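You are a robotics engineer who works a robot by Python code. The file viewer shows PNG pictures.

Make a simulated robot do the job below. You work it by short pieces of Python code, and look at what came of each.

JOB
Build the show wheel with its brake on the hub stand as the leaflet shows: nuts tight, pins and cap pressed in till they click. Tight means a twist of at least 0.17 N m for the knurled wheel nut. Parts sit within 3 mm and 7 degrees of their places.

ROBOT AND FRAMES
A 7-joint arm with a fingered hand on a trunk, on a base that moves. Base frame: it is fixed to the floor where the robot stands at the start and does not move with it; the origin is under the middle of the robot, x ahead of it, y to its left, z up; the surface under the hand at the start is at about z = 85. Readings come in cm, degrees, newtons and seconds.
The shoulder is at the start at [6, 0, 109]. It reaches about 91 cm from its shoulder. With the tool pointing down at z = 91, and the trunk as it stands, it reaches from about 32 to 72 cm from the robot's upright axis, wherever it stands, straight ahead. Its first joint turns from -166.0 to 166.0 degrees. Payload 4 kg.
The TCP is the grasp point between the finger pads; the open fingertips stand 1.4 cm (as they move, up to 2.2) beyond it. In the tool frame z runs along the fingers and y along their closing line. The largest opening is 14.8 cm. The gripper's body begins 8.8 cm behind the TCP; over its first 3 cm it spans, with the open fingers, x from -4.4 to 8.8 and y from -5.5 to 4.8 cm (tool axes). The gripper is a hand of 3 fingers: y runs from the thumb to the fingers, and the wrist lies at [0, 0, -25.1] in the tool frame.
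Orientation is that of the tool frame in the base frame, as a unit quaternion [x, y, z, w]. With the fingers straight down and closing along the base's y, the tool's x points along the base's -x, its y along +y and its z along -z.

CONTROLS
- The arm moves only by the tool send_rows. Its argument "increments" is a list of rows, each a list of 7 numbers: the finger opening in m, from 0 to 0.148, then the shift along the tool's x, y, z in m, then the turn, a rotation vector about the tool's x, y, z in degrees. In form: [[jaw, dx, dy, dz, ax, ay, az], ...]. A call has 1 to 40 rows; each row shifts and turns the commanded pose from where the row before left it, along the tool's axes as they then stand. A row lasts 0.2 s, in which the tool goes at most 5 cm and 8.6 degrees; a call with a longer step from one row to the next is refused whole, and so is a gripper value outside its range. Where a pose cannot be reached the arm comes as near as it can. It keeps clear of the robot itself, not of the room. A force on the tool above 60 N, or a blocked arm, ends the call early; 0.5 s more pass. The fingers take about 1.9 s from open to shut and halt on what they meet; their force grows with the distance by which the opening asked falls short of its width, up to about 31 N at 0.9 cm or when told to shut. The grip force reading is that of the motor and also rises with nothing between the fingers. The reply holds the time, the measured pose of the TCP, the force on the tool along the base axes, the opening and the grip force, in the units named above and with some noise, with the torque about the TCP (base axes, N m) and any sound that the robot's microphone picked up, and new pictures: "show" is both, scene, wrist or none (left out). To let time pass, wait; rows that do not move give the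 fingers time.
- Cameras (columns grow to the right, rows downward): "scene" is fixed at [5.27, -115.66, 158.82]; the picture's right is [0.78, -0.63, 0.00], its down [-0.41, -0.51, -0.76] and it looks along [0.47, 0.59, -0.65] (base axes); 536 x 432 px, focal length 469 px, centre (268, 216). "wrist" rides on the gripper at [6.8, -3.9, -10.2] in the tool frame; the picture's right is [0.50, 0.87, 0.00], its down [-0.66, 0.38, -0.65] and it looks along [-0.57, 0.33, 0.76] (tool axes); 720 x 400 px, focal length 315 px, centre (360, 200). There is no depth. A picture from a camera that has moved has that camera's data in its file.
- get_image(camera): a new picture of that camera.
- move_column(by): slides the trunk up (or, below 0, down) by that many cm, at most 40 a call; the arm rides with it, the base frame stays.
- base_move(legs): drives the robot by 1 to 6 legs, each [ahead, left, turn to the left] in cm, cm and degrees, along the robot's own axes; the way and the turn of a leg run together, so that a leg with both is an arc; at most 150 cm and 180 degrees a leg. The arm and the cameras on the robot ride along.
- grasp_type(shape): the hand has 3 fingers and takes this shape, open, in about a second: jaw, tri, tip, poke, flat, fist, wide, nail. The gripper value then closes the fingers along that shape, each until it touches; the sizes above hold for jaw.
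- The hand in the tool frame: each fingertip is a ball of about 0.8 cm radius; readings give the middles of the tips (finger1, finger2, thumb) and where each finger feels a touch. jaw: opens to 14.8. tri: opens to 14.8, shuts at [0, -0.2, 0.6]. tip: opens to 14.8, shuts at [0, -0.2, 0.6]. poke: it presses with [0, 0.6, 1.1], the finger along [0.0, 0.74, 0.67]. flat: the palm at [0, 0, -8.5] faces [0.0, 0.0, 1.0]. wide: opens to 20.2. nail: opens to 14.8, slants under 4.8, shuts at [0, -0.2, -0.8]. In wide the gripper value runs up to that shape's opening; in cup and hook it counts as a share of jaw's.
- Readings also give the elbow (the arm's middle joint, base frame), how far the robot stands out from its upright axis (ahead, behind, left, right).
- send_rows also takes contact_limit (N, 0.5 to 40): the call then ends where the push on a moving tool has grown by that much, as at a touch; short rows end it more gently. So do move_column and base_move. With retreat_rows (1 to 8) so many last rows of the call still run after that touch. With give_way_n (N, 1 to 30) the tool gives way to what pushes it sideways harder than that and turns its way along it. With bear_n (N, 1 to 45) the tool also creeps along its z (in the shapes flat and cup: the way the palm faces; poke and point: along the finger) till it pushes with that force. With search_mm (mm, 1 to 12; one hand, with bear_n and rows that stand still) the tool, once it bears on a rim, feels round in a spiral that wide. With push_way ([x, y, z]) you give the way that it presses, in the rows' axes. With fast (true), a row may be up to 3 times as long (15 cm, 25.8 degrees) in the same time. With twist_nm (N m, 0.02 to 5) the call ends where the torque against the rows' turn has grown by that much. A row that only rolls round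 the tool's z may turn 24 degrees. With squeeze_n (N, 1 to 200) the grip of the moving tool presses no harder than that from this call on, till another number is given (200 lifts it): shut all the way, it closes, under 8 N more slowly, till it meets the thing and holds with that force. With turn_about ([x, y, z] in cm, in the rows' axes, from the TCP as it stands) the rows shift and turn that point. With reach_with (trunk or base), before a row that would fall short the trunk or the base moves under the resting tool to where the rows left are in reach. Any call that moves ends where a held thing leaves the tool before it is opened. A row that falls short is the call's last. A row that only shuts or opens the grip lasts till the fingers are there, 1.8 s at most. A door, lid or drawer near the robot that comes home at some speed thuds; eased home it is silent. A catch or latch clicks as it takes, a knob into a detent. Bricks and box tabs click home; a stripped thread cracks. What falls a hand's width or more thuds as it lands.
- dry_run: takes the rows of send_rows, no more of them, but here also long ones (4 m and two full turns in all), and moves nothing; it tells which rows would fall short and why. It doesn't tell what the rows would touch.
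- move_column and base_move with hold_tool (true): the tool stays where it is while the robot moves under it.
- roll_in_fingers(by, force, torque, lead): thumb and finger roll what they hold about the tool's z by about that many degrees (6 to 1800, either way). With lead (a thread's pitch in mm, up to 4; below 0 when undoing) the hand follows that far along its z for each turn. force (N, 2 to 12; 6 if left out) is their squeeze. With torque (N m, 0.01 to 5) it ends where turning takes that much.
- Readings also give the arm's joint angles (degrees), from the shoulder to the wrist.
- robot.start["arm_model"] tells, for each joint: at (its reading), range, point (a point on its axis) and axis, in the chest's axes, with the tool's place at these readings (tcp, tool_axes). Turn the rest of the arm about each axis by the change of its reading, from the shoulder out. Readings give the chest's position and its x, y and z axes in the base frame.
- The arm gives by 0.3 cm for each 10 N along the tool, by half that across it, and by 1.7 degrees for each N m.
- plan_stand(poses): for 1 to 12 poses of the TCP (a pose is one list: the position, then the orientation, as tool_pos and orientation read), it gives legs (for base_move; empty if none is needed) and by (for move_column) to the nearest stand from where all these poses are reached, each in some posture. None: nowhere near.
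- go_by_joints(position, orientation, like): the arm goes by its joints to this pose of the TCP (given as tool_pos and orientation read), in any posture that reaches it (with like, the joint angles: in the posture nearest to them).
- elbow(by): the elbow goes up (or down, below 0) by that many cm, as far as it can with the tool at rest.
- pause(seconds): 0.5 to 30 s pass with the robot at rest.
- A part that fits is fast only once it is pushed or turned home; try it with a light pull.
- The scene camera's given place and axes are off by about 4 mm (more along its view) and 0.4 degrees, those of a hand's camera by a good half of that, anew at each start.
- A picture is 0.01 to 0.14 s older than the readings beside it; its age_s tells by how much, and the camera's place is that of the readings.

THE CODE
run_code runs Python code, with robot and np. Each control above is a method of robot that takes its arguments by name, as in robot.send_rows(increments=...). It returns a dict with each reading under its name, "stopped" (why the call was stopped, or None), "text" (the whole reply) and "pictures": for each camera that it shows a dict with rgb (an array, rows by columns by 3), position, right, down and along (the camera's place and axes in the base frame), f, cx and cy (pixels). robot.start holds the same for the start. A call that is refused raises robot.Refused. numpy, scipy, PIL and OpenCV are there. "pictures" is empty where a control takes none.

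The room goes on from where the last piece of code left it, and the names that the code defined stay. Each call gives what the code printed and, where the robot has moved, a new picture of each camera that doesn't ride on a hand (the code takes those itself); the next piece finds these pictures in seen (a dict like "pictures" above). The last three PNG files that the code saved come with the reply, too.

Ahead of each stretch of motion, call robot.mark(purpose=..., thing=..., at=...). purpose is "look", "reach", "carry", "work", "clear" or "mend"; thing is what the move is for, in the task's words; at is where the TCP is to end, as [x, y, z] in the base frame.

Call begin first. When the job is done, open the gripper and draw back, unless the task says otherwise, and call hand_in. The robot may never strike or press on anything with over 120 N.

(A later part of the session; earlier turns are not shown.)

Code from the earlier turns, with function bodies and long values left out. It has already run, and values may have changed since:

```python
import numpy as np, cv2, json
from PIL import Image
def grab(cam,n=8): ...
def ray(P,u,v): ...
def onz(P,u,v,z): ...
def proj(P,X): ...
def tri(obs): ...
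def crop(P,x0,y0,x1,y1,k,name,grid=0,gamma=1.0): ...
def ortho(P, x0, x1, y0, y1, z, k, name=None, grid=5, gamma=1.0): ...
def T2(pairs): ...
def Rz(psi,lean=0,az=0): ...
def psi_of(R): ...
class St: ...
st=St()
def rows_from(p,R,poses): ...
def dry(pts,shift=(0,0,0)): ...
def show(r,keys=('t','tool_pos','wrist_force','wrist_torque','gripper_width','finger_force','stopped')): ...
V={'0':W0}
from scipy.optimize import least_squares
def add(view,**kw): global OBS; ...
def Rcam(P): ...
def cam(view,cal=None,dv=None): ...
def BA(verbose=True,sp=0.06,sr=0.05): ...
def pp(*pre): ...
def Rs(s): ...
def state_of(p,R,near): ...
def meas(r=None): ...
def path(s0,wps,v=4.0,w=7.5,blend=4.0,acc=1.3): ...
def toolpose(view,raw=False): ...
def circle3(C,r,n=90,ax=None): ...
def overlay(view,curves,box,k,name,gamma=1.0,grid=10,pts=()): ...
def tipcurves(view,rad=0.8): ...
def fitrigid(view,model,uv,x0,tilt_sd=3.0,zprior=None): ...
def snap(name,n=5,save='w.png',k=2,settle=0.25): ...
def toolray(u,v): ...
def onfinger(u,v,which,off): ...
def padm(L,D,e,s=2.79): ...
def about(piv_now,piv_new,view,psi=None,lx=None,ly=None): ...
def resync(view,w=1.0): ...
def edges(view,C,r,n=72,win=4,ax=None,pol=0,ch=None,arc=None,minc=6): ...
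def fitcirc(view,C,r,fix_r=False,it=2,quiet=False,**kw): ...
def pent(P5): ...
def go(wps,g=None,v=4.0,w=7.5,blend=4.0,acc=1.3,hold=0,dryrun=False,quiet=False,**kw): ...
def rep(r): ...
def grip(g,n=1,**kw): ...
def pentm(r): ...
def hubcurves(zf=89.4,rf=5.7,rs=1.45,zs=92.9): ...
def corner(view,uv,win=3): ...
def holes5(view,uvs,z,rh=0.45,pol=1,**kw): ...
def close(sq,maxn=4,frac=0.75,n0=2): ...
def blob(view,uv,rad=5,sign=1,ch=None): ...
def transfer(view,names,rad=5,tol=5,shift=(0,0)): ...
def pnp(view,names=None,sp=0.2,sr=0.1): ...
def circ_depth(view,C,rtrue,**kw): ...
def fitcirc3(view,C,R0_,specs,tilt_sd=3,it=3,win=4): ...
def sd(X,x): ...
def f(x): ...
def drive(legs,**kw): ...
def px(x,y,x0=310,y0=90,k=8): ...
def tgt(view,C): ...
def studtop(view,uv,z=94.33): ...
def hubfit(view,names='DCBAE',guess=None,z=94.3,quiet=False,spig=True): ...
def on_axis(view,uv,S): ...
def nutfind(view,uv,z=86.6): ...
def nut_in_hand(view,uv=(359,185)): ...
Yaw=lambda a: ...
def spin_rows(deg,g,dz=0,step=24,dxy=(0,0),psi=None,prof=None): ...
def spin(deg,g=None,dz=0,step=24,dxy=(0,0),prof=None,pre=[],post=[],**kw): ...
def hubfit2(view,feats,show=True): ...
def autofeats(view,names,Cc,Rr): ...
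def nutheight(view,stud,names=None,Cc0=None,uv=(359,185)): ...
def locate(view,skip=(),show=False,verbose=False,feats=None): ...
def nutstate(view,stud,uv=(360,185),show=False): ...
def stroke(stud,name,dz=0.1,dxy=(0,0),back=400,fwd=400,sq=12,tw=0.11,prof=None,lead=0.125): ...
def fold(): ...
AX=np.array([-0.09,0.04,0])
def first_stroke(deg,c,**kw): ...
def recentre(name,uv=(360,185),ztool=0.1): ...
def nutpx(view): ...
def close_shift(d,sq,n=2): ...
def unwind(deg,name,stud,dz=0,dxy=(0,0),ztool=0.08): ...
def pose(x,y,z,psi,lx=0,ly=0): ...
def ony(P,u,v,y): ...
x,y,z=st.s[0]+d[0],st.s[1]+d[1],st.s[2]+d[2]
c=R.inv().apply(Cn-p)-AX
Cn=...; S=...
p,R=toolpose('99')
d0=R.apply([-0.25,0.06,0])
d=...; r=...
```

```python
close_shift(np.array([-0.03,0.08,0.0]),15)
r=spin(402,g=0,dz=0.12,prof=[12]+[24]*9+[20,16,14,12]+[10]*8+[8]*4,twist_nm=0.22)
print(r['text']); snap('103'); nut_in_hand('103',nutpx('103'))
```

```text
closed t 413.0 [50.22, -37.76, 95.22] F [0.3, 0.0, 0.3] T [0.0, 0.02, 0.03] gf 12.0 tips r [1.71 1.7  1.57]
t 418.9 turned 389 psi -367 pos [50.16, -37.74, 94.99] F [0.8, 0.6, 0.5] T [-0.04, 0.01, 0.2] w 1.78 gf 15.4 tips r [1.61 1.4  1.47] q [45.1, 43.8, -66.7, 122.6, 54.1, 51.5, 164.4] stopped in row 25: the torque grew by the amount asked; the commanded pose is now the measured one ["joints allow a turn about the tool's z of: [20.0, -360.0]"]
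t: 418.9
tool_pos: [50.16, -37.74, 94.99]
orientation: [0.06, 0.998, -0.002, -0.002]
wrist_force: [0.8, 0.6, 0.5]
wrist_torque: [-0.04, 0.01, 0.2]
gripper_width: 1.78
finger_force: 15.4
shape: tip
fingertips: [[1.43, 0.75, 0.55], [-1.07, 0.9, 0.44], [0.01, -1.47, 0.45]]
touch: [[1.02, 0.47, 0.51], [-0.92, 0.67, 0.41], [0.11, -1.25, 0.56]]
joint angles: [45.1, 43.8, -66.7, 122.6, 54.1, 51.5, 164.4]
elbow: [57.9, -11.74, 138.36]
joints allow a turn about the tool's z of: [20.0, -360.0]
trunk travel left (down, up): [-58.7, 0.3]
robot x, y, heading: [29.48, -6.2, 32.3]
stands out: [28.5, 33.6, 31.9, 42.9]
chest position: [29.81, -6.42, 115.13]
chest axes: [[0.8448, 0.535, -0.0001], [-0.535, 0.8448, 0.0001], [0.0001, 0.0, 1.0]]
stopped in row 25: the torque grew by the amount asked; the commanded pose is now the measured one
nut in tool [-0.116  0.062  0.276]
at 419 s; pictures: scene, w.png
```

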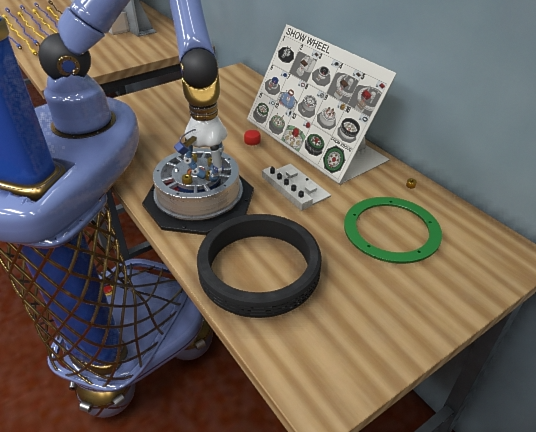

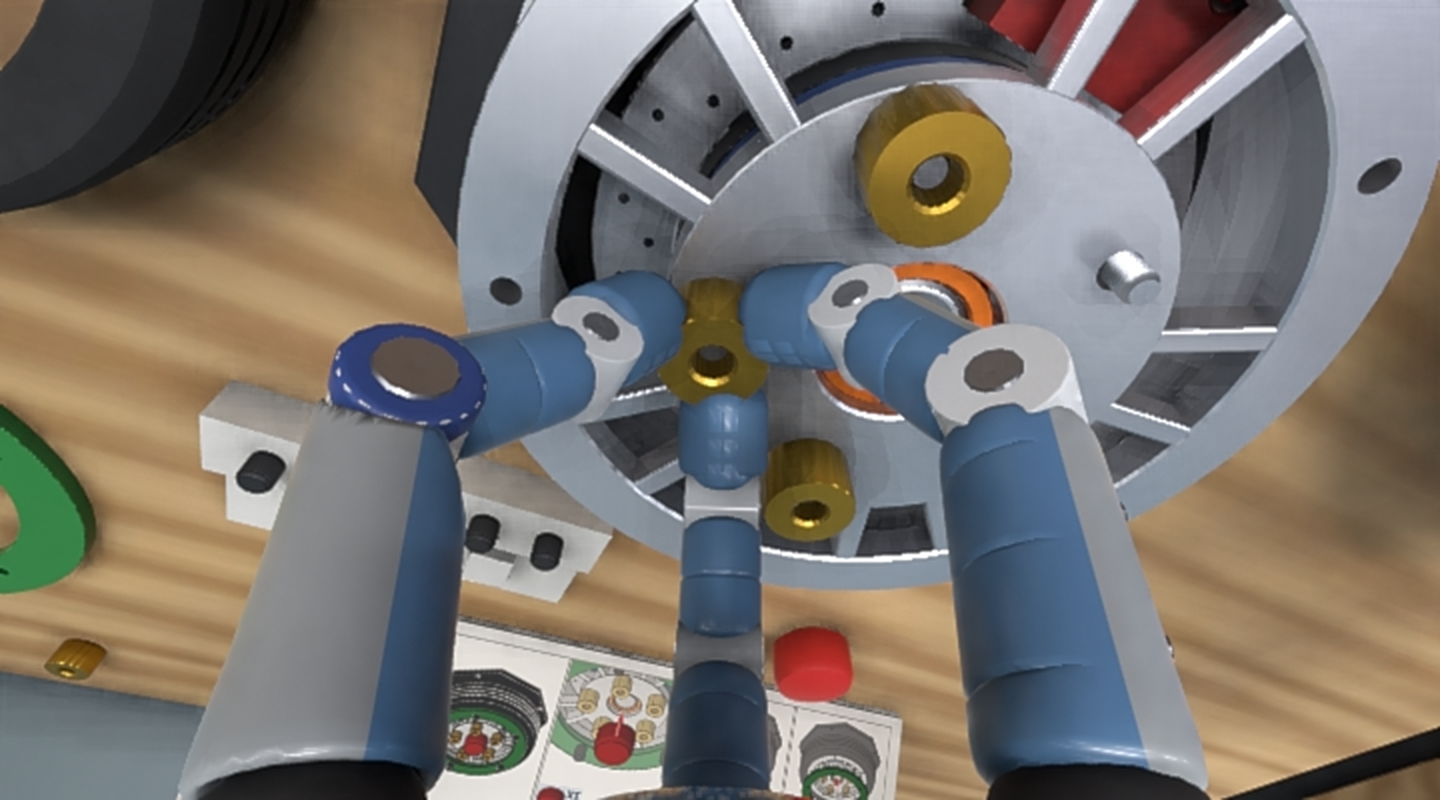

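```python
st.s[:3]=r['tool_pos']
r=spin(14,g=0,prof=[3.5]*4,twist_nm=0.05,squeeze_n=17)
V['S12']=grab('scene',6); crop(V['S12'],0,80,240,320,4,'c.png',grid=20,gamma=0.7)
```

```text
t 419.8 turned 3 psi -370 pos [50.17, -37.73, 94.99] F [-1.5, -0.2, -0.7] T [-0.01, 0.04, 0.23] w 1.77 gf 17.1 tips r [1.51 1.35 1.47] q [44.6, 44.3, -67.3, 122.8, 54.6, 51.7, 167.3] stopped in row 3: the torque grew by the amount asked; the commanded pose is now the measured one ["joints allow a turn about the tool's z of: [10.0, -360.0]"]
at 420 s; pictures: scene, c.png
```

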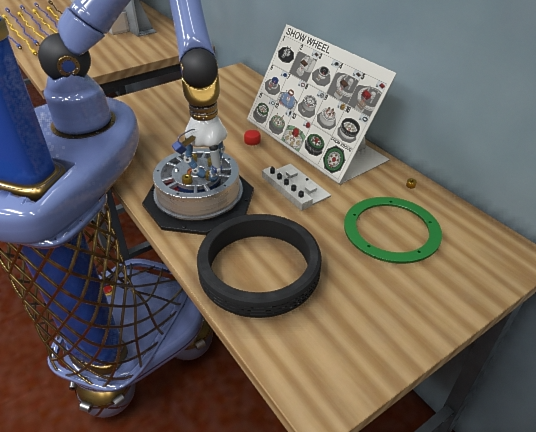

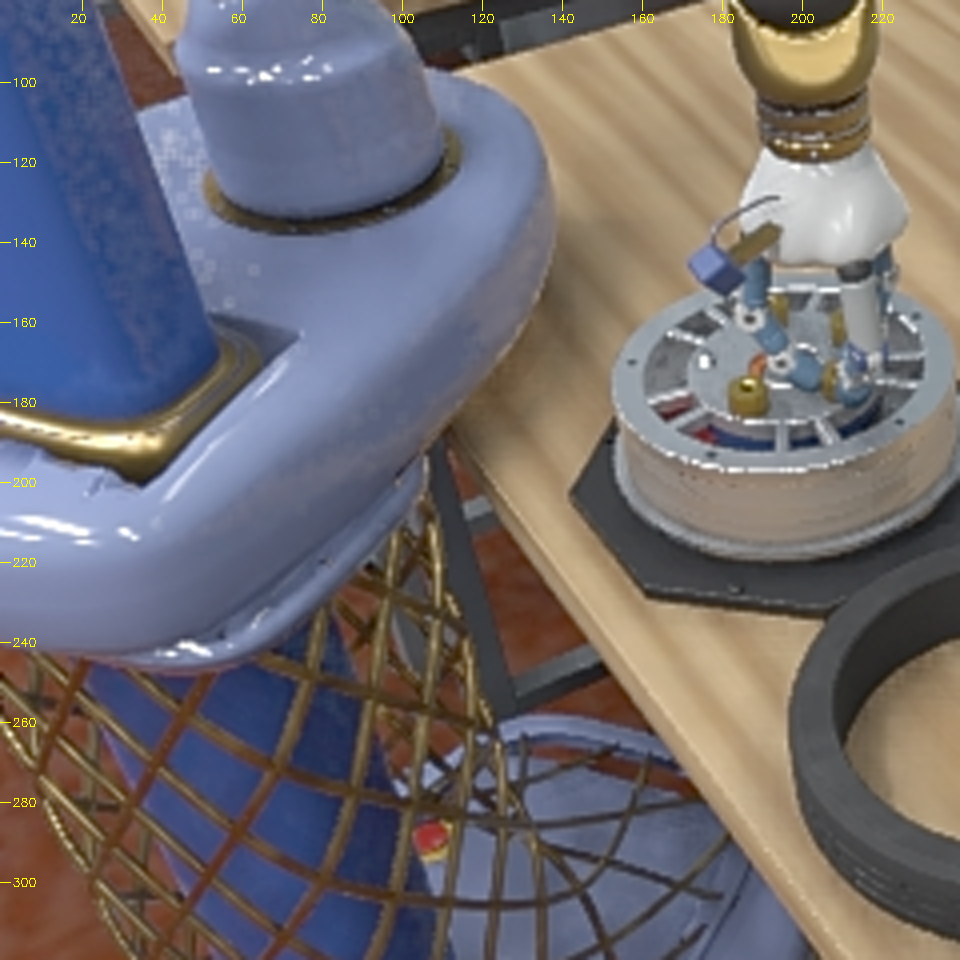

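```python
crop(V['96'],540,80,720,400,3,'c.png',grid=20,gamma=0.6)
crop(V['100'],540,80,720,400,3,'d.png',grid=20,gamma=0.6)
crop(V['67'],440,180,720,400,3,'e.png',grid=20,gamma=0.6)
```

```text
at 420 s; pictures: c.png, d.png, e.png
```

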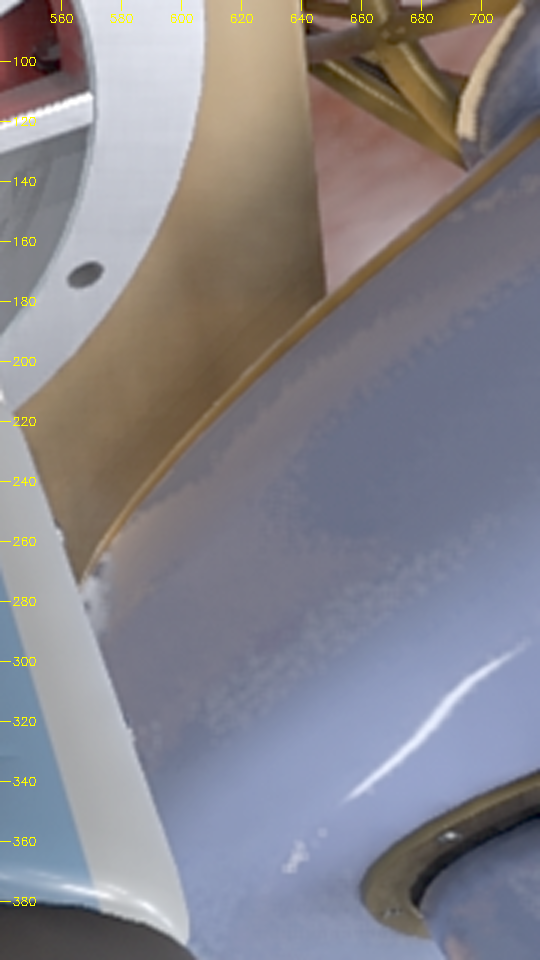

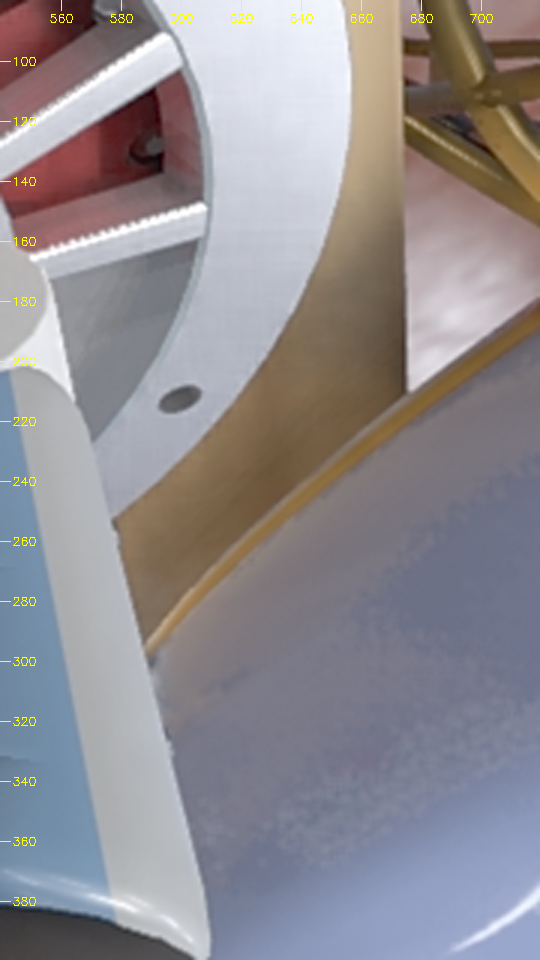

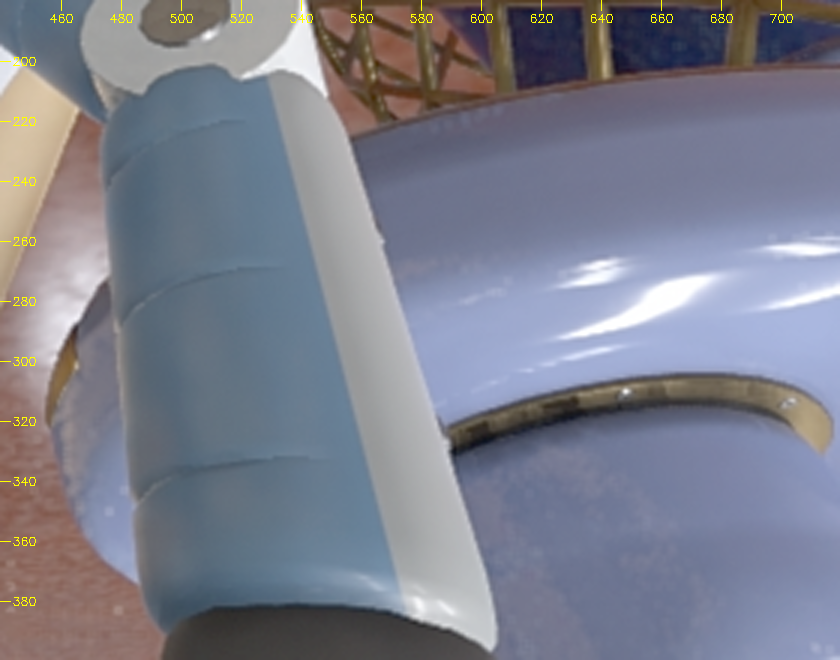

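```python
SIL={'96':([(567,274),(580,250),(600,225),(625,200),(648,178),(680,149),(720,118)],(29.8,-6.4,32.3,115.2)),
'100':([(589,295),(605,274),(630,250),(675,210),(720,177)],(29.8,-6.4,32.3,115.2)),
'67':([(557,225),(580,217),(610,210),(650,205),(690,202),(720,201)],(8.62,-8.1,-0.1,109.2)),
'73':([(566,251),(600,228),(640,208),(680,194),(720,183)],(8.62,-8.1,-0.1,109.2)),
'81':([(398,345),(402,325),(420,305),(450,292),(478,285),(580,284),(610,289)],(8.62,-8.1,-0.1,109.2)),
'S12':([(138,135),(136,148),(128,164),(117,177),(106,191)],(29.8,-6.4,32.3,115.2)),
'S10':([(90,182),(85,195),(70,212),(50,228),(25,243),(0,256)],(8.62,-8.1,-0.1,109.2))}
import matplotlib
```

```text
Traceback (most recent call last):
  File "code156", line 8, in <module>
    import matplotlib
ModuleNotFoundError: No module named 'matplotlib'
at 420 s; pictures: none, as the robot has not moved
```

```python
for zr in (89,90,91,92,93,94,95,96):
    out=[]
    for v,(pts,(bx,by,h,cz)) in SIL.items():
        P=cam(v); X=np.array([onz(P,u,w,zr-(115.2-cz)) for u,w in pts]); Y=Yaw(-h).apply(X-[bx,by,0])[:,:2]
        o=np.argsort(Y[:,0]); out.append(v+':'+str([round(float(np.interp(x,Y[o,0],Y[o,1],left=np.nan,right=np.nan)),1) for x in (0,5,10,14,17,20)]))
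    print(zr,' '.join(out))
```

```text
89 96:[-13.2, -12.5, -10.6, nan, nan, nan] 100:[-13.9, -12.9, nan, nan, nan, nan] 67:[-12.9, -12.4, -11.2, nan, nan, nan] 73:[nan, nan, -11.4, -9.5, -6.7, nan] 81:[nan, -12.8, -10.4, -8.4, -6.9, -0.1] S12:[-12.1, -11.6, -10.2, -8.7, -7.2, nan] S10:[-11.8, -10.7, -9.0, -7.0, -4.7, -1.9]
90 96:[-14.5, -13.7, -11.7, nan, nan, nan] 100:[-15.4, -14.4, nan, nan, nan, nan] 67:[-13.9, -13.5, -12.6, -10.6, nan, nan] 73:[nan, nan, -12.7, -11.3, -9.0, nan] 81:[nan, -14.0, -12.0, -10.0, -8.5, 10.6] S12:[-13.0, -12.3, -10.9, -9.0, nan, nan] S10:[-13.1, -12.0, -10.2, -8.1, -5.9, -2.9]
91 96:[-15.8, -14.9, nan, nan, nan, nan] 100:[-16.9, -15.9, nan, nan, nan, nan] 67:[nan, -14.5, -13.8, -12.2, nan, nan] 73:[nan, nan, -14.1, -12.9, -11.0, -7.7] 81:[nan, -15.1, -13.7, -11.7, -10.2, -8.7] S12:[-13.9, -12.9, -11.4, -9.4, nan, nan] S10:[-14.3, -13.2, -11.4, -9.3, -7.0, -3.9]
92 96:[-17.2, -16.1, nan, nan, nan, nan] 100:[-18.5, -17.2, nan, nan, nan, nan] 67:[nan, -15.6, -14.9, -13.7, nan, nan] 73:[nan, nan, nan, -14.4, -12.9, -10.0] 81:[nan, nan, -15.2, -13.4, -11.9, -10.3] S12:[-14.7, -13.5, -11.7, nan, nan, nan] S10:[-15.6, -14.5, -12.6, -10.5, -8.2, -4.8]
93 96:[-18.5, -17.3, nan, nan, nan, nan] 100:[-20.0, -18.5, nan, nan, nan, nan] 67:[nan, -16.5, -16.0, -15.1, -13.6, nan] 73:[nan, nan, nan, -15.9, -14.8, -12.3] 81:[nan, nan, -16.4, -15.0, -13.5, -12.0] S12:[-15.6, -14.2, -12.1, nan, nan, nan] S10:[-16.8, -15.7, -13.9, -11.6, -9.3, -5.8]
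94 96:[-19.7, -18.4, nan, nan, nan, nan] 100:[-21.5, nan, nan, nan, nan, nan] 67:[nan, nan, -17.1, -16.5, -15.1, nan] 73:[nan, nan, nan, -17.2, -16.3, -14.4] 81:[nan, nan, nan, -16.7, -15.2, -13.7] S12:[-16.2, -14.8, -12.4, nan, nan, nan] S10:[-18.1, -17.0, -15.1, -12.8, -10.5, -6.7]
95 96:[-21.0, -19.4, nan, nan, nan, nan] 100:[-23.0, nan, nan, nan, nan, nan] 67:[nan, nan, -18.2, -17.6, -16.7, nan] 73:[nan, nan, nan, nan, -17.9, -16.3] 81:[nan, nan, nan, -17.9, -16.9, -15.3] S12:[-16.8, -15.2, nan, nan, nan, nan] S10:[-19.4, -18.2, -16.3, -13.9, -11.6, -7.7]
96 96:[-22.3, nan, nan, nan, nan, nan] 100:[-24.5, nan, nan, nan, nan, nan] 67:[nan, nan, -19.2, -18.7, -18.0, nan] 73:[nan, nan, nan, nan, -19.2, -18.2] 81:[nan, nan, nan, -19.0, -18.4, -17.0] S12:[-17.5, -15.6, nan, nan, nan, nan] S10:[-20.6, -19.5, -17.5, -15.1, -12.8, -8.7]
at 420 s; pictures: none, as the robot has not moved
```

```python
PS=cam('S12')
overlay('S12',[circle3(np.array([47,-63,91.]),10.2),circle3(np.array([47,-63,90.]),12.5),circle3(np.array([47,-63,86.]),12.5)],(185,200,335,330),6,'c.png',gamma=0.6)
overlay('78',[circle3(np.array([47,-63,91.]),10.2),circle3(np.array([47,-63,90.]),12.5),circle3(np.array([47,-63,86.]),12.5)],(380,170,720,400),3,'d.png',gamma=0.6)
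print('nut A',onz(cam('99'),50.5,329,86.0),onz(cam('103'),38,329,86.0),onz(PS,411,183.5,86.0))
print('far edge',[np.round(onz(cam('99'),*uv,85.2),1).tolist() for uv in [(0,334),(100,348)]])
```

```text
nut A [ 93.785 -62.85   86.   ] [ 94.011 -63.004  86.   ] [ 94.231 -63.327  86.   ]
far edge [[100.2, -70.5, 85.2], [99.8, -58.3, 85.2]]
at 420 s; pictures: c.png, d.png
```

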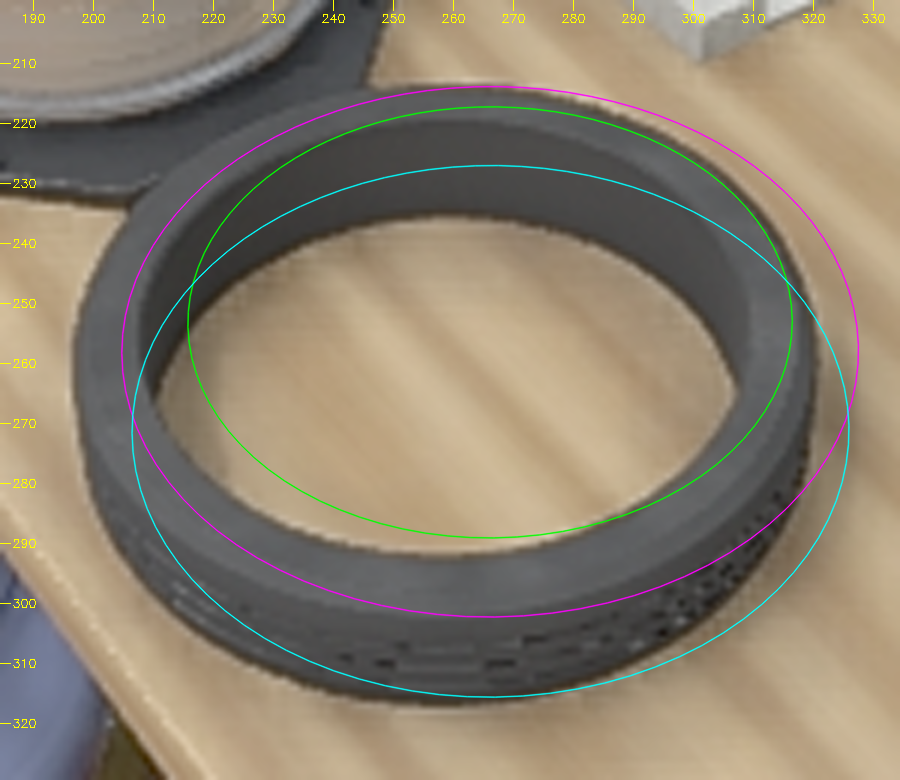

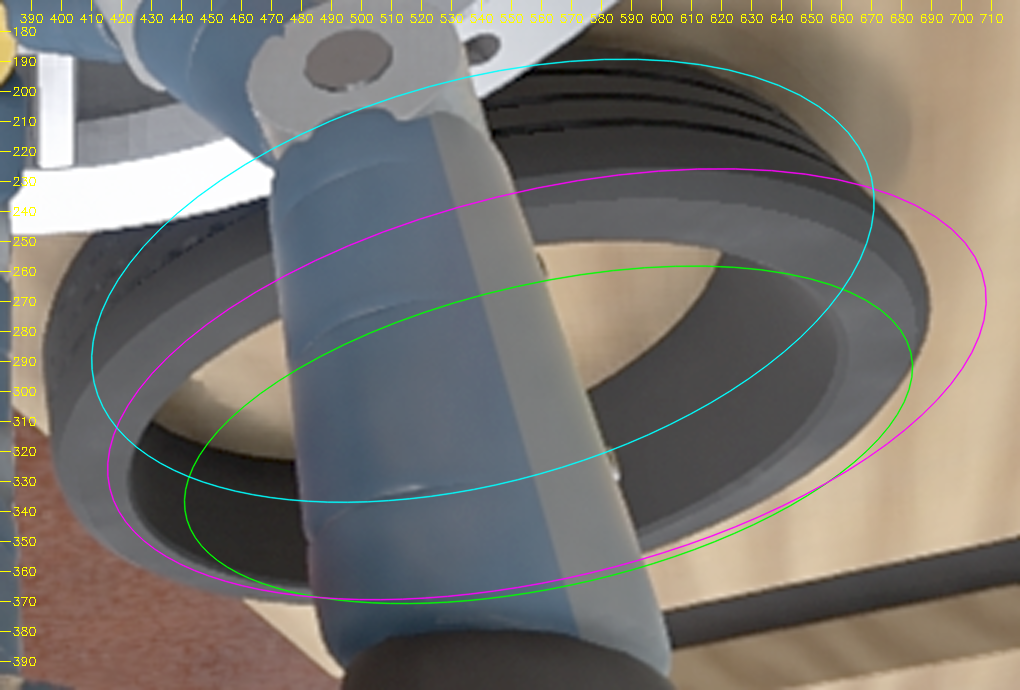

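```python
topS=[(258,219.7),(207.7,254),(309.7,254),(259,292.3),(222,229.5),(295,229.5),(222,280),(297,278)]
botS=[(258,235.7),(230,243),(287,243),(211,265),(307,264)]
top78=[(421.5,328),(575,250.5),(618,253),(662,285),(440,297),(600,346),(445,357)]
bot78=[(478,322.5),(450,319),(430,311),(580,298),(605,276),(619,255)]
def f(x):
    out=[]
    for v,pts,z,r in (('S12',topS,x[3],x[2]),('S12',botS,85.3,x[2]),('78',top78,x[3],x[2]),('78',bot78,85.3,x[2])):
        X=np.array([onz(cam(v),u+.5,w+.5,z)[:2] for u,w in pts]); out.append(np.linalg.norm(X-x[:2],axis=1)-r)
    return np.concatenate(out)
s=least_squares(f,[45.5,-62.3,10.2,90.5],loss='soft_l1',f_scale=0.1); print(s.x,np.round(s.fun,2))
TY=np.array([s.x[0],s.x[1],s.x[3]])
cur=[circle3(TY,s.x[2]),circle3(TY-[0,0,1.1],12.6),circle3(np.r_[TY[:2],86.3],12.6),circle3(TY,11.8)]
overlay('S12',cur,(185,200,335,330),6,'c.png',gamma=0.6); overlay('78',cur,(380,170,720,400),3,'d.png',gamma=0.6)
half=np.array([(-12,15.5),(-5,15),(0,13.9),(5,12.9),(10,11.4),(14,9.3),(17,7),(20,3.9),(22,0)]); half2=np.array([(-12,17),(-5,17),(0,15.8),(5,14.6),(10,12.8),(14,10.8),(17,8.8),(20,5.8),(22.7,0)])
def outline(h): 
    t=np.linspace(0,len(h)-1,60); a=np.stack([np.interp(t,range(len(h)),h[:,i]) for i in (0,1)],1); return np.vstack([a,a*[1,-1]])
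O1,O2=outline(half),outline(half2); NA=np.array([94.0,-63.05])
def W(Q,b): c,s_=np.cos(np.radians(b[2])),np.sin(np.radians(b[2])); return Q@np.array([[c,s_],[-s_,c]])+b[:2]
def clear(b):
    b=np.array(b,float)
    lobes=W(np.array([[12,-21.5],[12,21.5],[-22,-21.5],[-22,21.5]]),b)
    return dict(tyre=np.linalg.norm(W(O1,b)-TY[:2],axis=1).min()-12.2,rim=np.linalg.norm(W(O2,b)-[49,-33.4],axis=1).min()-10.2,leg=np.linalg.norm(lobes-[34.5,-93],axis=1).min()-11.5-2.8,net=32-W(np.array([[-4,-11],[-4,11],[-3,0]]),b)[:,0].max(),reach=np.linalg.norm(W(np.array([[6,0]]),b)[0]-NA))
res=[]
for h in range(-60,91,5):
    best=None
    for y in np.arange(-66,-35,1.):
        for x in np.arange(26,8,-0.25):
            c=clear([x,y,h])
            if min(c['tyre'],c['rim'],c['leg'],c['net'])>1.0:
                if best is None or c['reach']<best[1]['reach']: best=([x,y,h],c)
                break
    if best: print(best[0],{k:round(float(v),1) for k,v in best[1].items()})
```

```text
[ 45.76  -61.985  10.34   90.454] [-0.33 -0.05  0.11  0.18  0.12  0.   -0.19 -0.05  0.01 -0.03 -0.24 -0.08  0.07  0.05  0.06  0.06  0.03  0.09  0.19 -0.01 -0.25 -0.02  0.14  0.03 -0.28 -0.14]
[np.float64(22.5), np.float64(-37.0), -60] {'tyre': 1.3, 'rim': 1.1, 'leg': 28.4, 'net': 2.0, 'reach': 71.6}
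[np.float64(21.75), np.float64(-37.0), -55] {'tyre': 1.2, 'rim': 1.6, 'leg': 26.9, 'net': 3.5, 'reach': 72.0}
[np.float64(21.5), np.float64(-36.0), -50] {'tyre': 1.4, 'rim': 1.2, 'leg': 26.1, 'net': 4.6, 'reach': 72.2}
[np.float64(21.25), np.float64(-36.0), -45] {'tyre': 1.5, 'rim': 1.0, 'leg': 24.5, 'net': 5.8, 'reach': 72.2}
[np.float64(21.0), np.float64(-37.0), -40] {'tyre': 1.2, 'rim': 1.0, 'leg': 22.3, 'net': 7.0, 'reach': 71.9}
[np.float64(20.75), np.float64(-38.0), -35] {'tyre': 1.1, 'rim': 1.0, 'leg': 20.3, 'net': 8.2, 'reach': 71.7}
[np.float64(20.5), np.float64(-39.0), -30] {'tyre': 1.2, 'rim': 1.1, 'leg': 18.4, 'net': 9.5, 'reach': 71.5}
[np.float64(20.25), np.float64(-40.0), -25] {'tyre': 1.2, 'rim': 1.0, 'leg': 16.8, 'net': 10.7, 'reach': 71.3}
[np.float64(20.0), np.float64(-41.0), -20] {'tyre': 1.2, 'rim': 1.1, 'leg': 15.3, 'net': 12.0, 'reach': 71.2}
[np.float64(19.75), np.float64(-42.0), -15] {'tyre': 1.3, 'rim': 1.2, 'leg': 14.2, 'net': 13.3, 'reach': 71.2}
[np.float64(19.75), np.float64(-43.0), -10] {'tyre': 1.4, 'rim': 1.0, 'leg': 13.3, 'net': 14.3, 'reach': 70.9}
[np.float64(19.5), np.float64(-44.0), -5] {'tyre': 1.5, 'rim': 1.0, 'leg': 12.7, 'net': 15.5, 'reach': 71.0}
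[np.float64(19.0), np.float64(-46.0), 0] {'tyre': 1.1, 'rim': 1.9, 'leg': 11.4, 'net': 16.0, 'reach': 71.1}
[np.float64(19.5), np.float64(-46.0), 5] {'tyre': 1.4, 'rim': 1.1, 'leg': 12.4, 'net': 15.5, 'reach': 70.7}
[np.float64(19.5), np.float64(-47.0), 10] {'tyre': 1.4, 'rim': 1.2, 'leg': 12.6, 'net': 14.5, 'reach': 70.7}
[np.float64(19.75), np.float64(-48.0), 15] {'tyre': 1.1, 'rim': 1.0, 'leg': 13.1, 'net': 13.3, 'reach': 70.4}
[np.float64(19.5), np.float64(-49.0), 20] {'tyre': 1.2, 'rim': 1.1, 'leg': 13.8, 'net': 12.5, 'reach': 70.7}
[np.float64(19.5), np.float64(-50.0), 25] {'tyre': 1.2, 'rim': 1.1, 'leg': 14.7, 'net': 11.5, 'reach': 70.8}
[np.float64(19.5), np.float64(-51.0), 30] {'tyre': 1.1, 'rim': 1.5, 'leg': 12.1, 'net': 10.5, 'reach': 70.9}
[np.float64(20.0), np.float64(-51.0), 35] {'tyre': 1.1, 'rim': 1.2, 'leg': 9.1, 'net': 9.0, 'reach': 70.8}
[np.float64(20.5), np.float64(-51.0), 40] {'tyre': 1.2, 'rim': 1.3, 'leg': 6.2, 'net': 7.5, 'reach': 70.7}
[np.float64(21.0), np.float64(-51.0), 45] {'tyre': 1.0, 'rim': 1.6, 'leg': 3.5, 'net': 6.1, 'reach': 70.7}
[np.float64(21.5), np.float64(-50.0), 50] {'tyre': 1.2, 'rim': 1.2, 'leg': 2.0, 'net': 4.6, 'reach': 70.9}
[np.float64(21.75), np.float64(-49.0), 55] {'tyre': 1.4, 'rim': 1.1, 'leg': 1.4, 'net': 3.5, 'reach': 71.4}
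[np.float64(22.0), np.float64(-48.0), 60] {'tyre': 1.1, 'rim': 1.4, 'leg': 1.7, 'net': 2.5, 'reach': 71.9}
[np.float64(21.75), np.float64(-47.0), 65] {'tyre': 1.0, 'rim': 2.0, 'leg': 2.9, 'net': 2.0, 'reach': 73.0}
[np.float64(20.5), np.float64(-49.0), 70] {'tyre': 1.1, 'rim': 4.4, 'leg': 1.7, 'net': 2.5, 'reach': 74.1}
[np.float64(19.75), np.float64(-50.0), 75] {'tyre': 1.0, 'rim': 6.1, 'leg': 1.9, 'net': 2.7, 'reach': 75.1}
[np.float64(18.75), np.float64(-52.0), 80] {'tyre': 1.1, 'rim': 8.2, 'leg': 1.4, 'net': 3.1, 'reach': 76.1}
[np.float64(18.0), np.float64(-54.0), 85] {'tyre': 1.1, 'rim': 10.3, 'leg': 1.2, 'net': 3.4, 'reach': 77.0}
[np.float64(17.25), np.float64(-56.0), 90] {'tyre': 1.2, 'rim': 12.4, 'leg': 1.3, 'net': 3.8, 'reach': 77.9}
at 420 s; pictures: c.png, d.png
```

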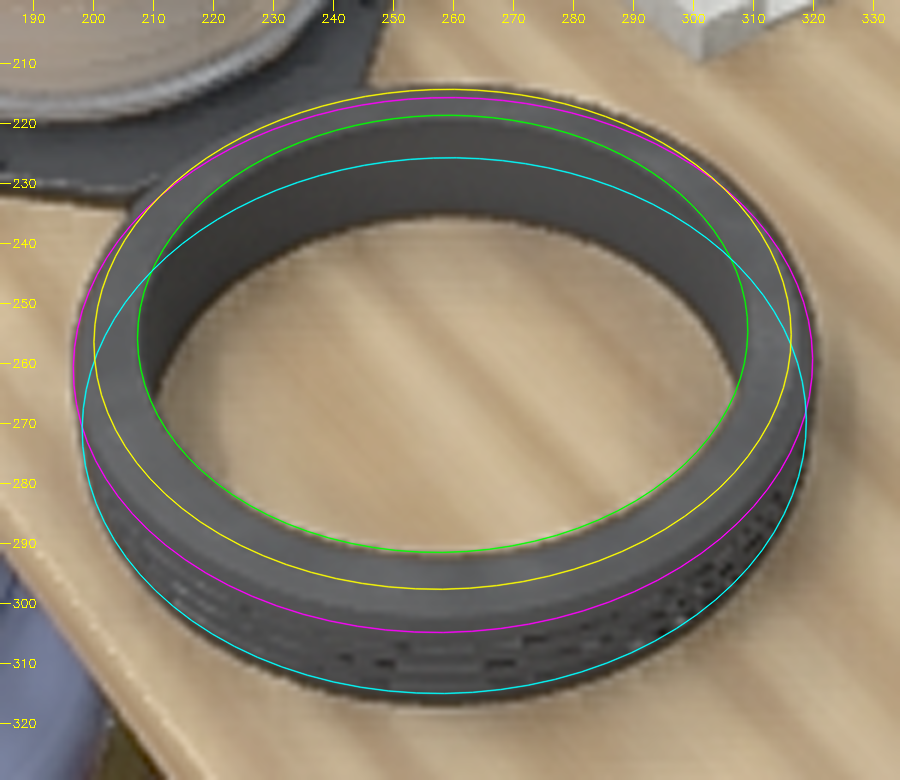

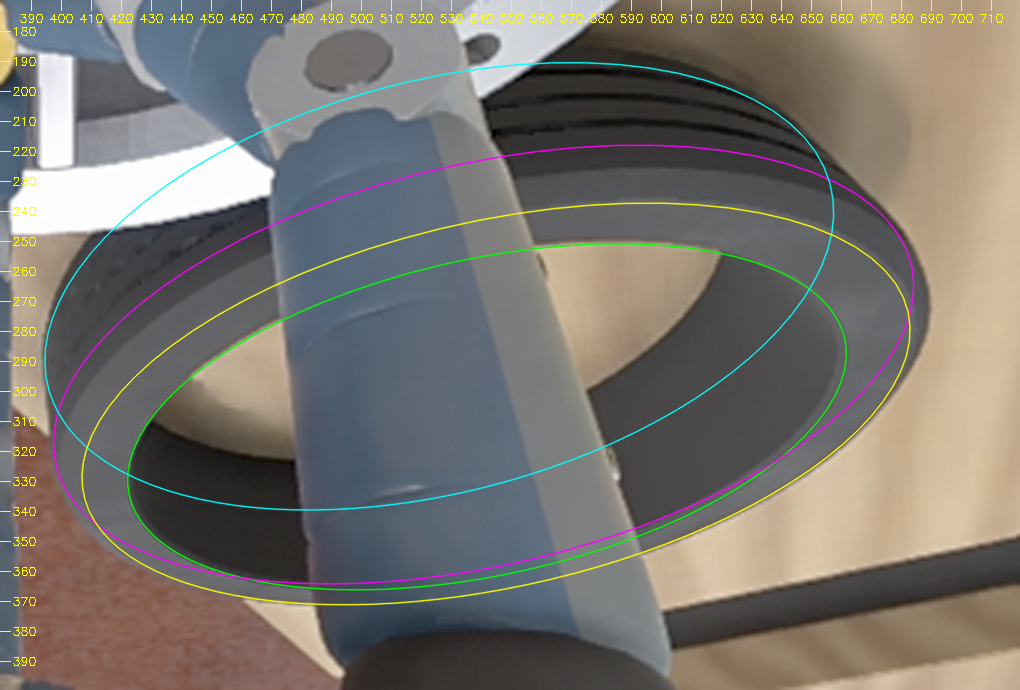

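```python
print([(j['range']) for j in robot.start['arm_model']['joints']] if 'joints' in robot.start['arm_model'] else robot.start['arm_model'])
print('grey thing',[np.round(onz(cam('75'),*uv,0)).tolist() for uv in [(600,376),(650,378),(685,398)]],[np.round(onz(cam('78'),*uv,0)).tolist() for uv in [(0,367),(50,365),(95,370)]])
def arc(b,leg,n=30):
    out=[]
    for t in np.linspace(0,1,n):
        th=np.radians(leg[2]*t); 
        Vm=np.eye(2)*t if abs(leg[2])<1e-6 else np.array([[np.sin(th),-(1-np.cos(th))],[1-np.cos(th),np.sin(th)]])/np.radians(leg[2])
        out.append(np.r_[W((Vm@np.array(leg[:2]))[None],np.array(b))[0],b[2]+leg[2]*t])
    return np.array(out)
def leg_to(b,e):
    th=np.radians(e[2]-b[2]); Vm=np.eye(2) if abs(th)<1e-6 else np.array([[np.sin(th),-(1-np.cos(th))],[1-np.cos(th),np.sin(th)]])/th
    d=Yaw(-b[2]).apply([e[0]-b[0],e[1]-b[1],0])[:2]; return [*np.linalg.solve(Vm,d).round(2).tolist(),round(e[2]-b[2],2)]
b0=[29.8,-6.4,32.3]
for mids in ([[5,-48,15]],[[11,-28,24],[13,-48,15]]):
    b=b0
    for e in mids:
        L=leg_to(b,e); A=arc(b,L); C=[clear(a) for a in A]; print(L,{k:round(min(c[k] for c in C),1) for k in C[0]}); b=e
for e in ([19.2,-48,15],[19,-48,15],[19,-48.5,18],[18.5,-48,15]): print(e,{k:round(float(v),1) for k,v in clear(e).items()})
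sh=W(np.array([[6,0]]),np.array(b0))[0]
for D in (65.4,65.7,66.0,66.3):
    q=sh+D*np.array([np.cos(.2),np.sin(.2)]); s1=np.array([*q,86.8,-330,0,0.]); S1=[st.s+[0,0,8,0,0,0],np.array([62,-15,102,-350,0,0]),s1]
    print(D,robot.dry_run(increments=rows_from(st.s[:3],Rs(st.s),[(s[:3],Rs(s),3) for s in S1]))['text'][:200])
```

```text
{'at': [-33.84, -6.67, -71.85, 93.95, -6.33, 88.14, -127.69], 'range': [[-164.0, 164.0], [-84.0, 118.0], [-147.0, 147.0], [2.0, 147.0], [-164.0, 164.0], [-115.0, 115.0], [-172.0, 172.0]], 'point': [[6.0, 0.0, -16.17], [6.0, 0.0, 0.02], [5.03, -0.65, 10.05], [5.63, -4.43, 33.58], [13.66, -11.15, 36.88], [31.05, -24.58, 36.16], [31.05, -24.58, 29.16]], 'axis': [[0.0, 0.0, -1.0], [-0.5569, 0.8306, 0.0], [-0.0964, -0.0647, 0.9932], [0.6105, 0.7843, 0.1103], [0.7909, -0.6111, -0.0323], [0.6114, 0.7913, 0.0001], [0.0001, 0.0, -1.0]], 'slides': [False, False, False, False, False, False, False], 'tcp': [31.05, -24.58, 11.1], 'tool_axes': [[-1.0, 0.0, -0.0001], [0.0, 1.0, 0.0], [0.0001, 0.0, -1.0]]}
grey thing [[-270.0, -191.0, 0.0], [-283.0, -236.0, 0.0], [-346.0, -292.0, 0.0]] [[-342.0, -65.0, 0.0], [-307.0, -88.0, 0.0], [-290.0, -115.0, 0.0]]
[-39.55, -28.26, -17.3] {'tyre': np.float64(12.9), 'rim': np.float64(1.4), 'leg': np.float64(15.7), 'net': np.float64(-0.3), 'reach': np.float64(78.9)}
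[-26.79, -10.18, -8.3] {'tyre': np.float64(22.4), 'rim': np.float64(6.0), 'leg': np.float64(35.8), 'net': np.float64(-0.3), 'reach': np.float64(83.2)}
[-4.8, -19.54, -9] {'tyre': np.float64(6.4), 'rim': np.float64(4.5), 'leg': np.float64(13.4), 'net': np.float64(19.7), 'reach': np.float64(77.0)}
[19.2, -48, 15] {'tyre': 1.5, 'rim': 1.4, 'leg': 13.1, 'net': 13.8, 'reach': 71.0}
[19, -48, 15] {'tyre': 1.6, 'rim': 1.6, 'leg': 13.1, 'net': 14.0, 'reach': 71.2}
[19, -48.5, 18] {'tyre': 1.7, 'rim': 1.5, 'leg': 13.6, 'net': 13.4, 'reach': 71.2}
[18.5, -48, 15] {'tyre': 2.0, 'rim': 2.0, 'leg': 13.1, 'net': 14.5, 'reach': 71.7}
65.4 would fall short: row 3 (row 3: joint 6, 7 at its end (1 is at the shoulder); short by 40.1 cm and 17.0 degrees; another posture of the arm reaches the last pose; with reach_with the robot looks for a
65.7 would fall short: row 3 (row 3: joint 6, 7 at its end (1 is at the shoulder); short by 40.3 cm and 17.0 degrees; another posture of the arm reaches the last pose; with reach_with the robot looks for a
66.0 would fall short: row 3 (row 3: joint 6, 7 at its end (1 is at the shoulder); short by 40.5 cm and 17.0 degrees; another posture of the arm reaches the last pose; with reach_with the robot looks for a
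66.3 would fall short: row 3 (row 3: joint 6, 7 at its end (1 is at the shoulder); short by 40.8 cm and 17.0 degrees; no clear posture reaches the last pose from here; it does with the base 10.0 cm ahead a
at 420 s; pictures: scene
```

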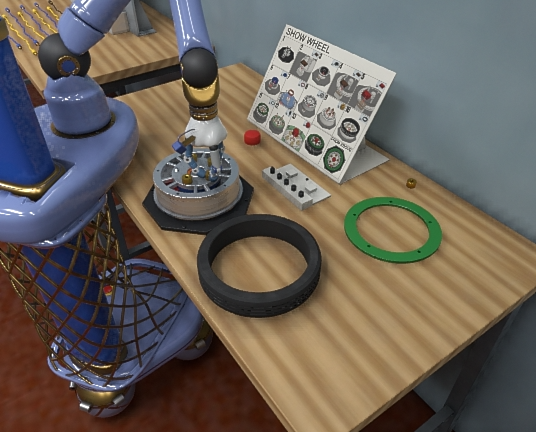

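```python
NUTS=set('CADE'); st.s[:3]=r['tool_pos']
robot.mark(purpose='clear',thing='wheel nut 4',at=[50.2,-37.7,101.5])
r=robot.send_rows(increments=[[0.031,0,0,0,0,0,0]]+[[0.031,0,0,-z/100,0,0,0] for z in (0.8,1.7,2.2,1.3,0.5)]); st.last=r; st.g=3.1; st.s[2]+=6.5; rep(r)
robot.mark(purpose='reach',thing='wheel nut 5',at=[94,-63,86.8])
L1=leg_to(b0,[11,-28,24]); L2=leg_to([11,-28,24],[13.5,-48,15])
r=drive([L1,L2]); print(r['chest position'])
```

```text
t 422.3 cmd [  50.17  -37.73  101.49 -370.1     0.      0.  ] err [ 0.03 -0.03  0.24 -0.34 -0.03 -0.34] F [-0.2, 0.3, 0.0] T [0.01, 0.04, -0.03] w 3.06 gf 0.0 q [36.0, 48.3, -84.5, 119.5, 53.7, 66.7, 166.9] chest [29.8, -6.42, 115.11]
t 426.5 cmd [  22.77  -84.46  101.64 -388.17    0.      0.  ] err [ 0.04  0.07 -0.05  0.04 -0.17 -0.19] F [0.3, 0.0, -0.7] T [0.02, -0.03, 0.01] w 3.06 gf 0.1 q [36.1, 48.2, -84.5, 119.5, 53.7, 66.7, 166.9] chest [12.8, -48.18, 115.16]
[12.76, -48.05, 14.7] [32.2, 31.3, 30.4, 43.1]
[12.8, -48.18, 115.16]
at 426 s; pictures: scene
```

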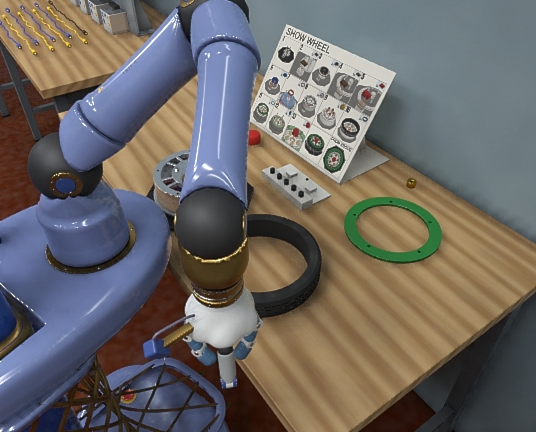

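```python
snap('104',save=None)
a=onz(PS,340,183.5,85.2); b=onz(PS,246.5,118.5,85.2); e=(b-a)/np.linalg.norm(b-a); d=ray(PS,395.5,72.5); t=((a-PS['position'])@e)/(d@e); print('leaflet',a,b,PS['position']+t*d,'foot',onz(PS,389,159,85.2))
fold(); print(st.s)
wp=[[52,-75,101,-180,0,0],[81,-62.5,97,16,0,0]]
go(wp,g=3.4,v=4.2,w=20,blend=12,dryrun=True)
Image.fromarray(V['104']['rgb']).resize((1440,800),Image.LANCZOS).save('w.png')
```

```text
leaflet [ 80.826 -51.176  85.2  ] [82.214 -8.663 85.2  ] [ 95.269 -51.647 111.555] foot [ 99.554 -51.715  85.2  ]
[  22.81   -84.39   101.59  -388.128   -0.167   -0.194]
23 every row is in reach
fingertips at the last pose, as now bent (base frame): [[78.8, -62.0, 96.3], [82.6, -60.8, 96.3], [81.6, -64.7, 96.3]]
at 426 s; pictures: scene, w.png
```

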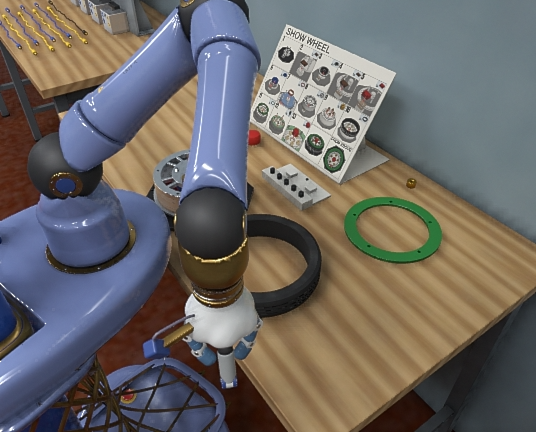

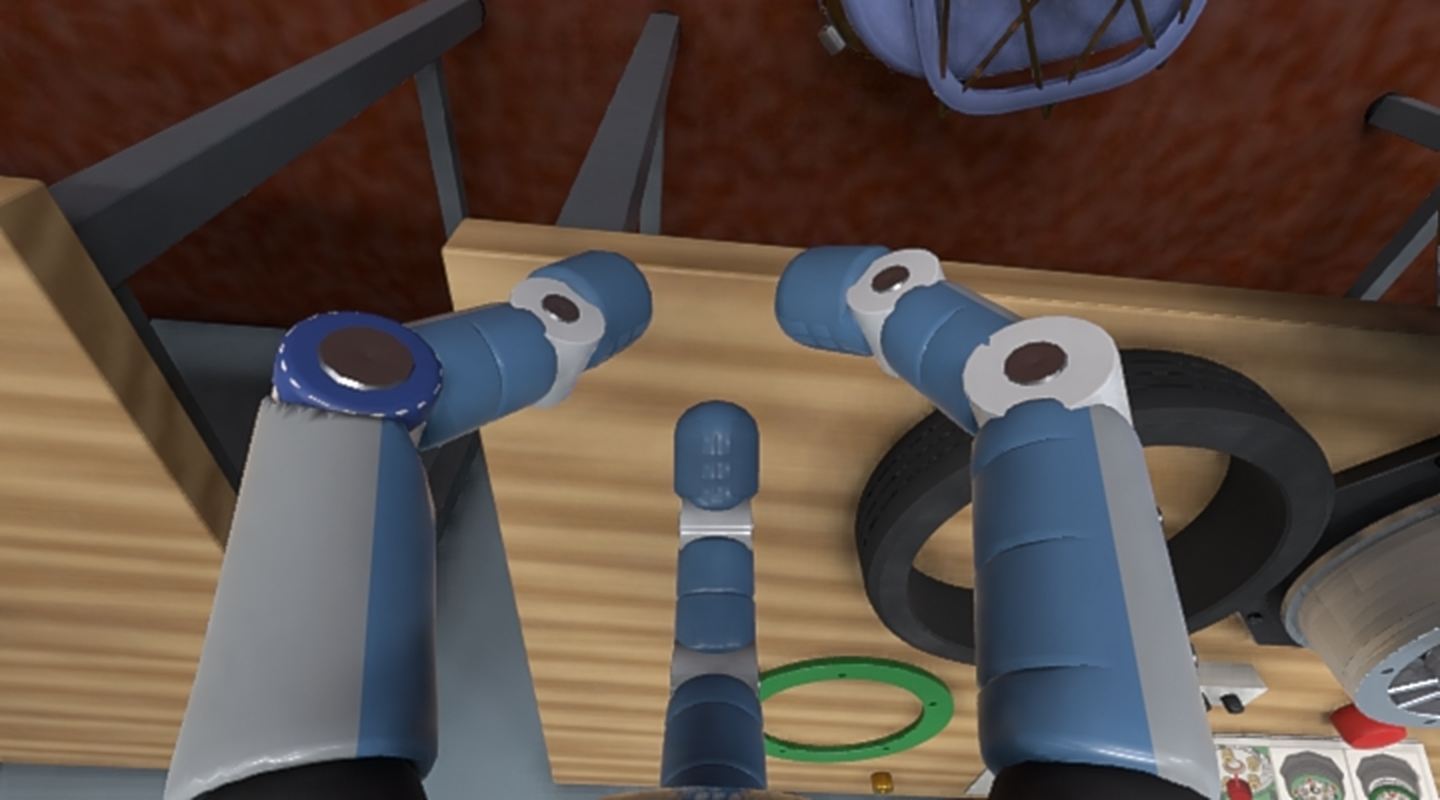

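```python
wp=[[52,-76,101,-180,0,0],[80,-64,97,16,0,0]]
go(wp,g=3.4,v=4.2,w=20,blend=12,fast=True)
snap('105'); V['S13']=grab('scene',6); crop(V['S13'],100,130,340,330,4,'c.png',grid=20,gamma=0.7)
print(st.last['robot x, y, heading'],st.last['chest position'],st.last['elbow'])
```

```text
t 431.5 cmd [ 80. -64.  97.  16.   0.   0.] err [-0.04  0.31  0.07  0.21 -0.1  -0.13] F [-0.5, -0.6, 0.7] T [0.02, -0.03, 0.03] w 3.33 gf 0.1 q [34.2, 63.3, 11.2, 42.5, -10.6, 74.9, -117.8] chest [12.81, -48.12, 115.12]
[12.76, -48.02, 14.7] [12.81, -48.12, 115.12] [48.77, -56.57, 127.11]
at 431 s; pictures: scene, w.png, c.png
```

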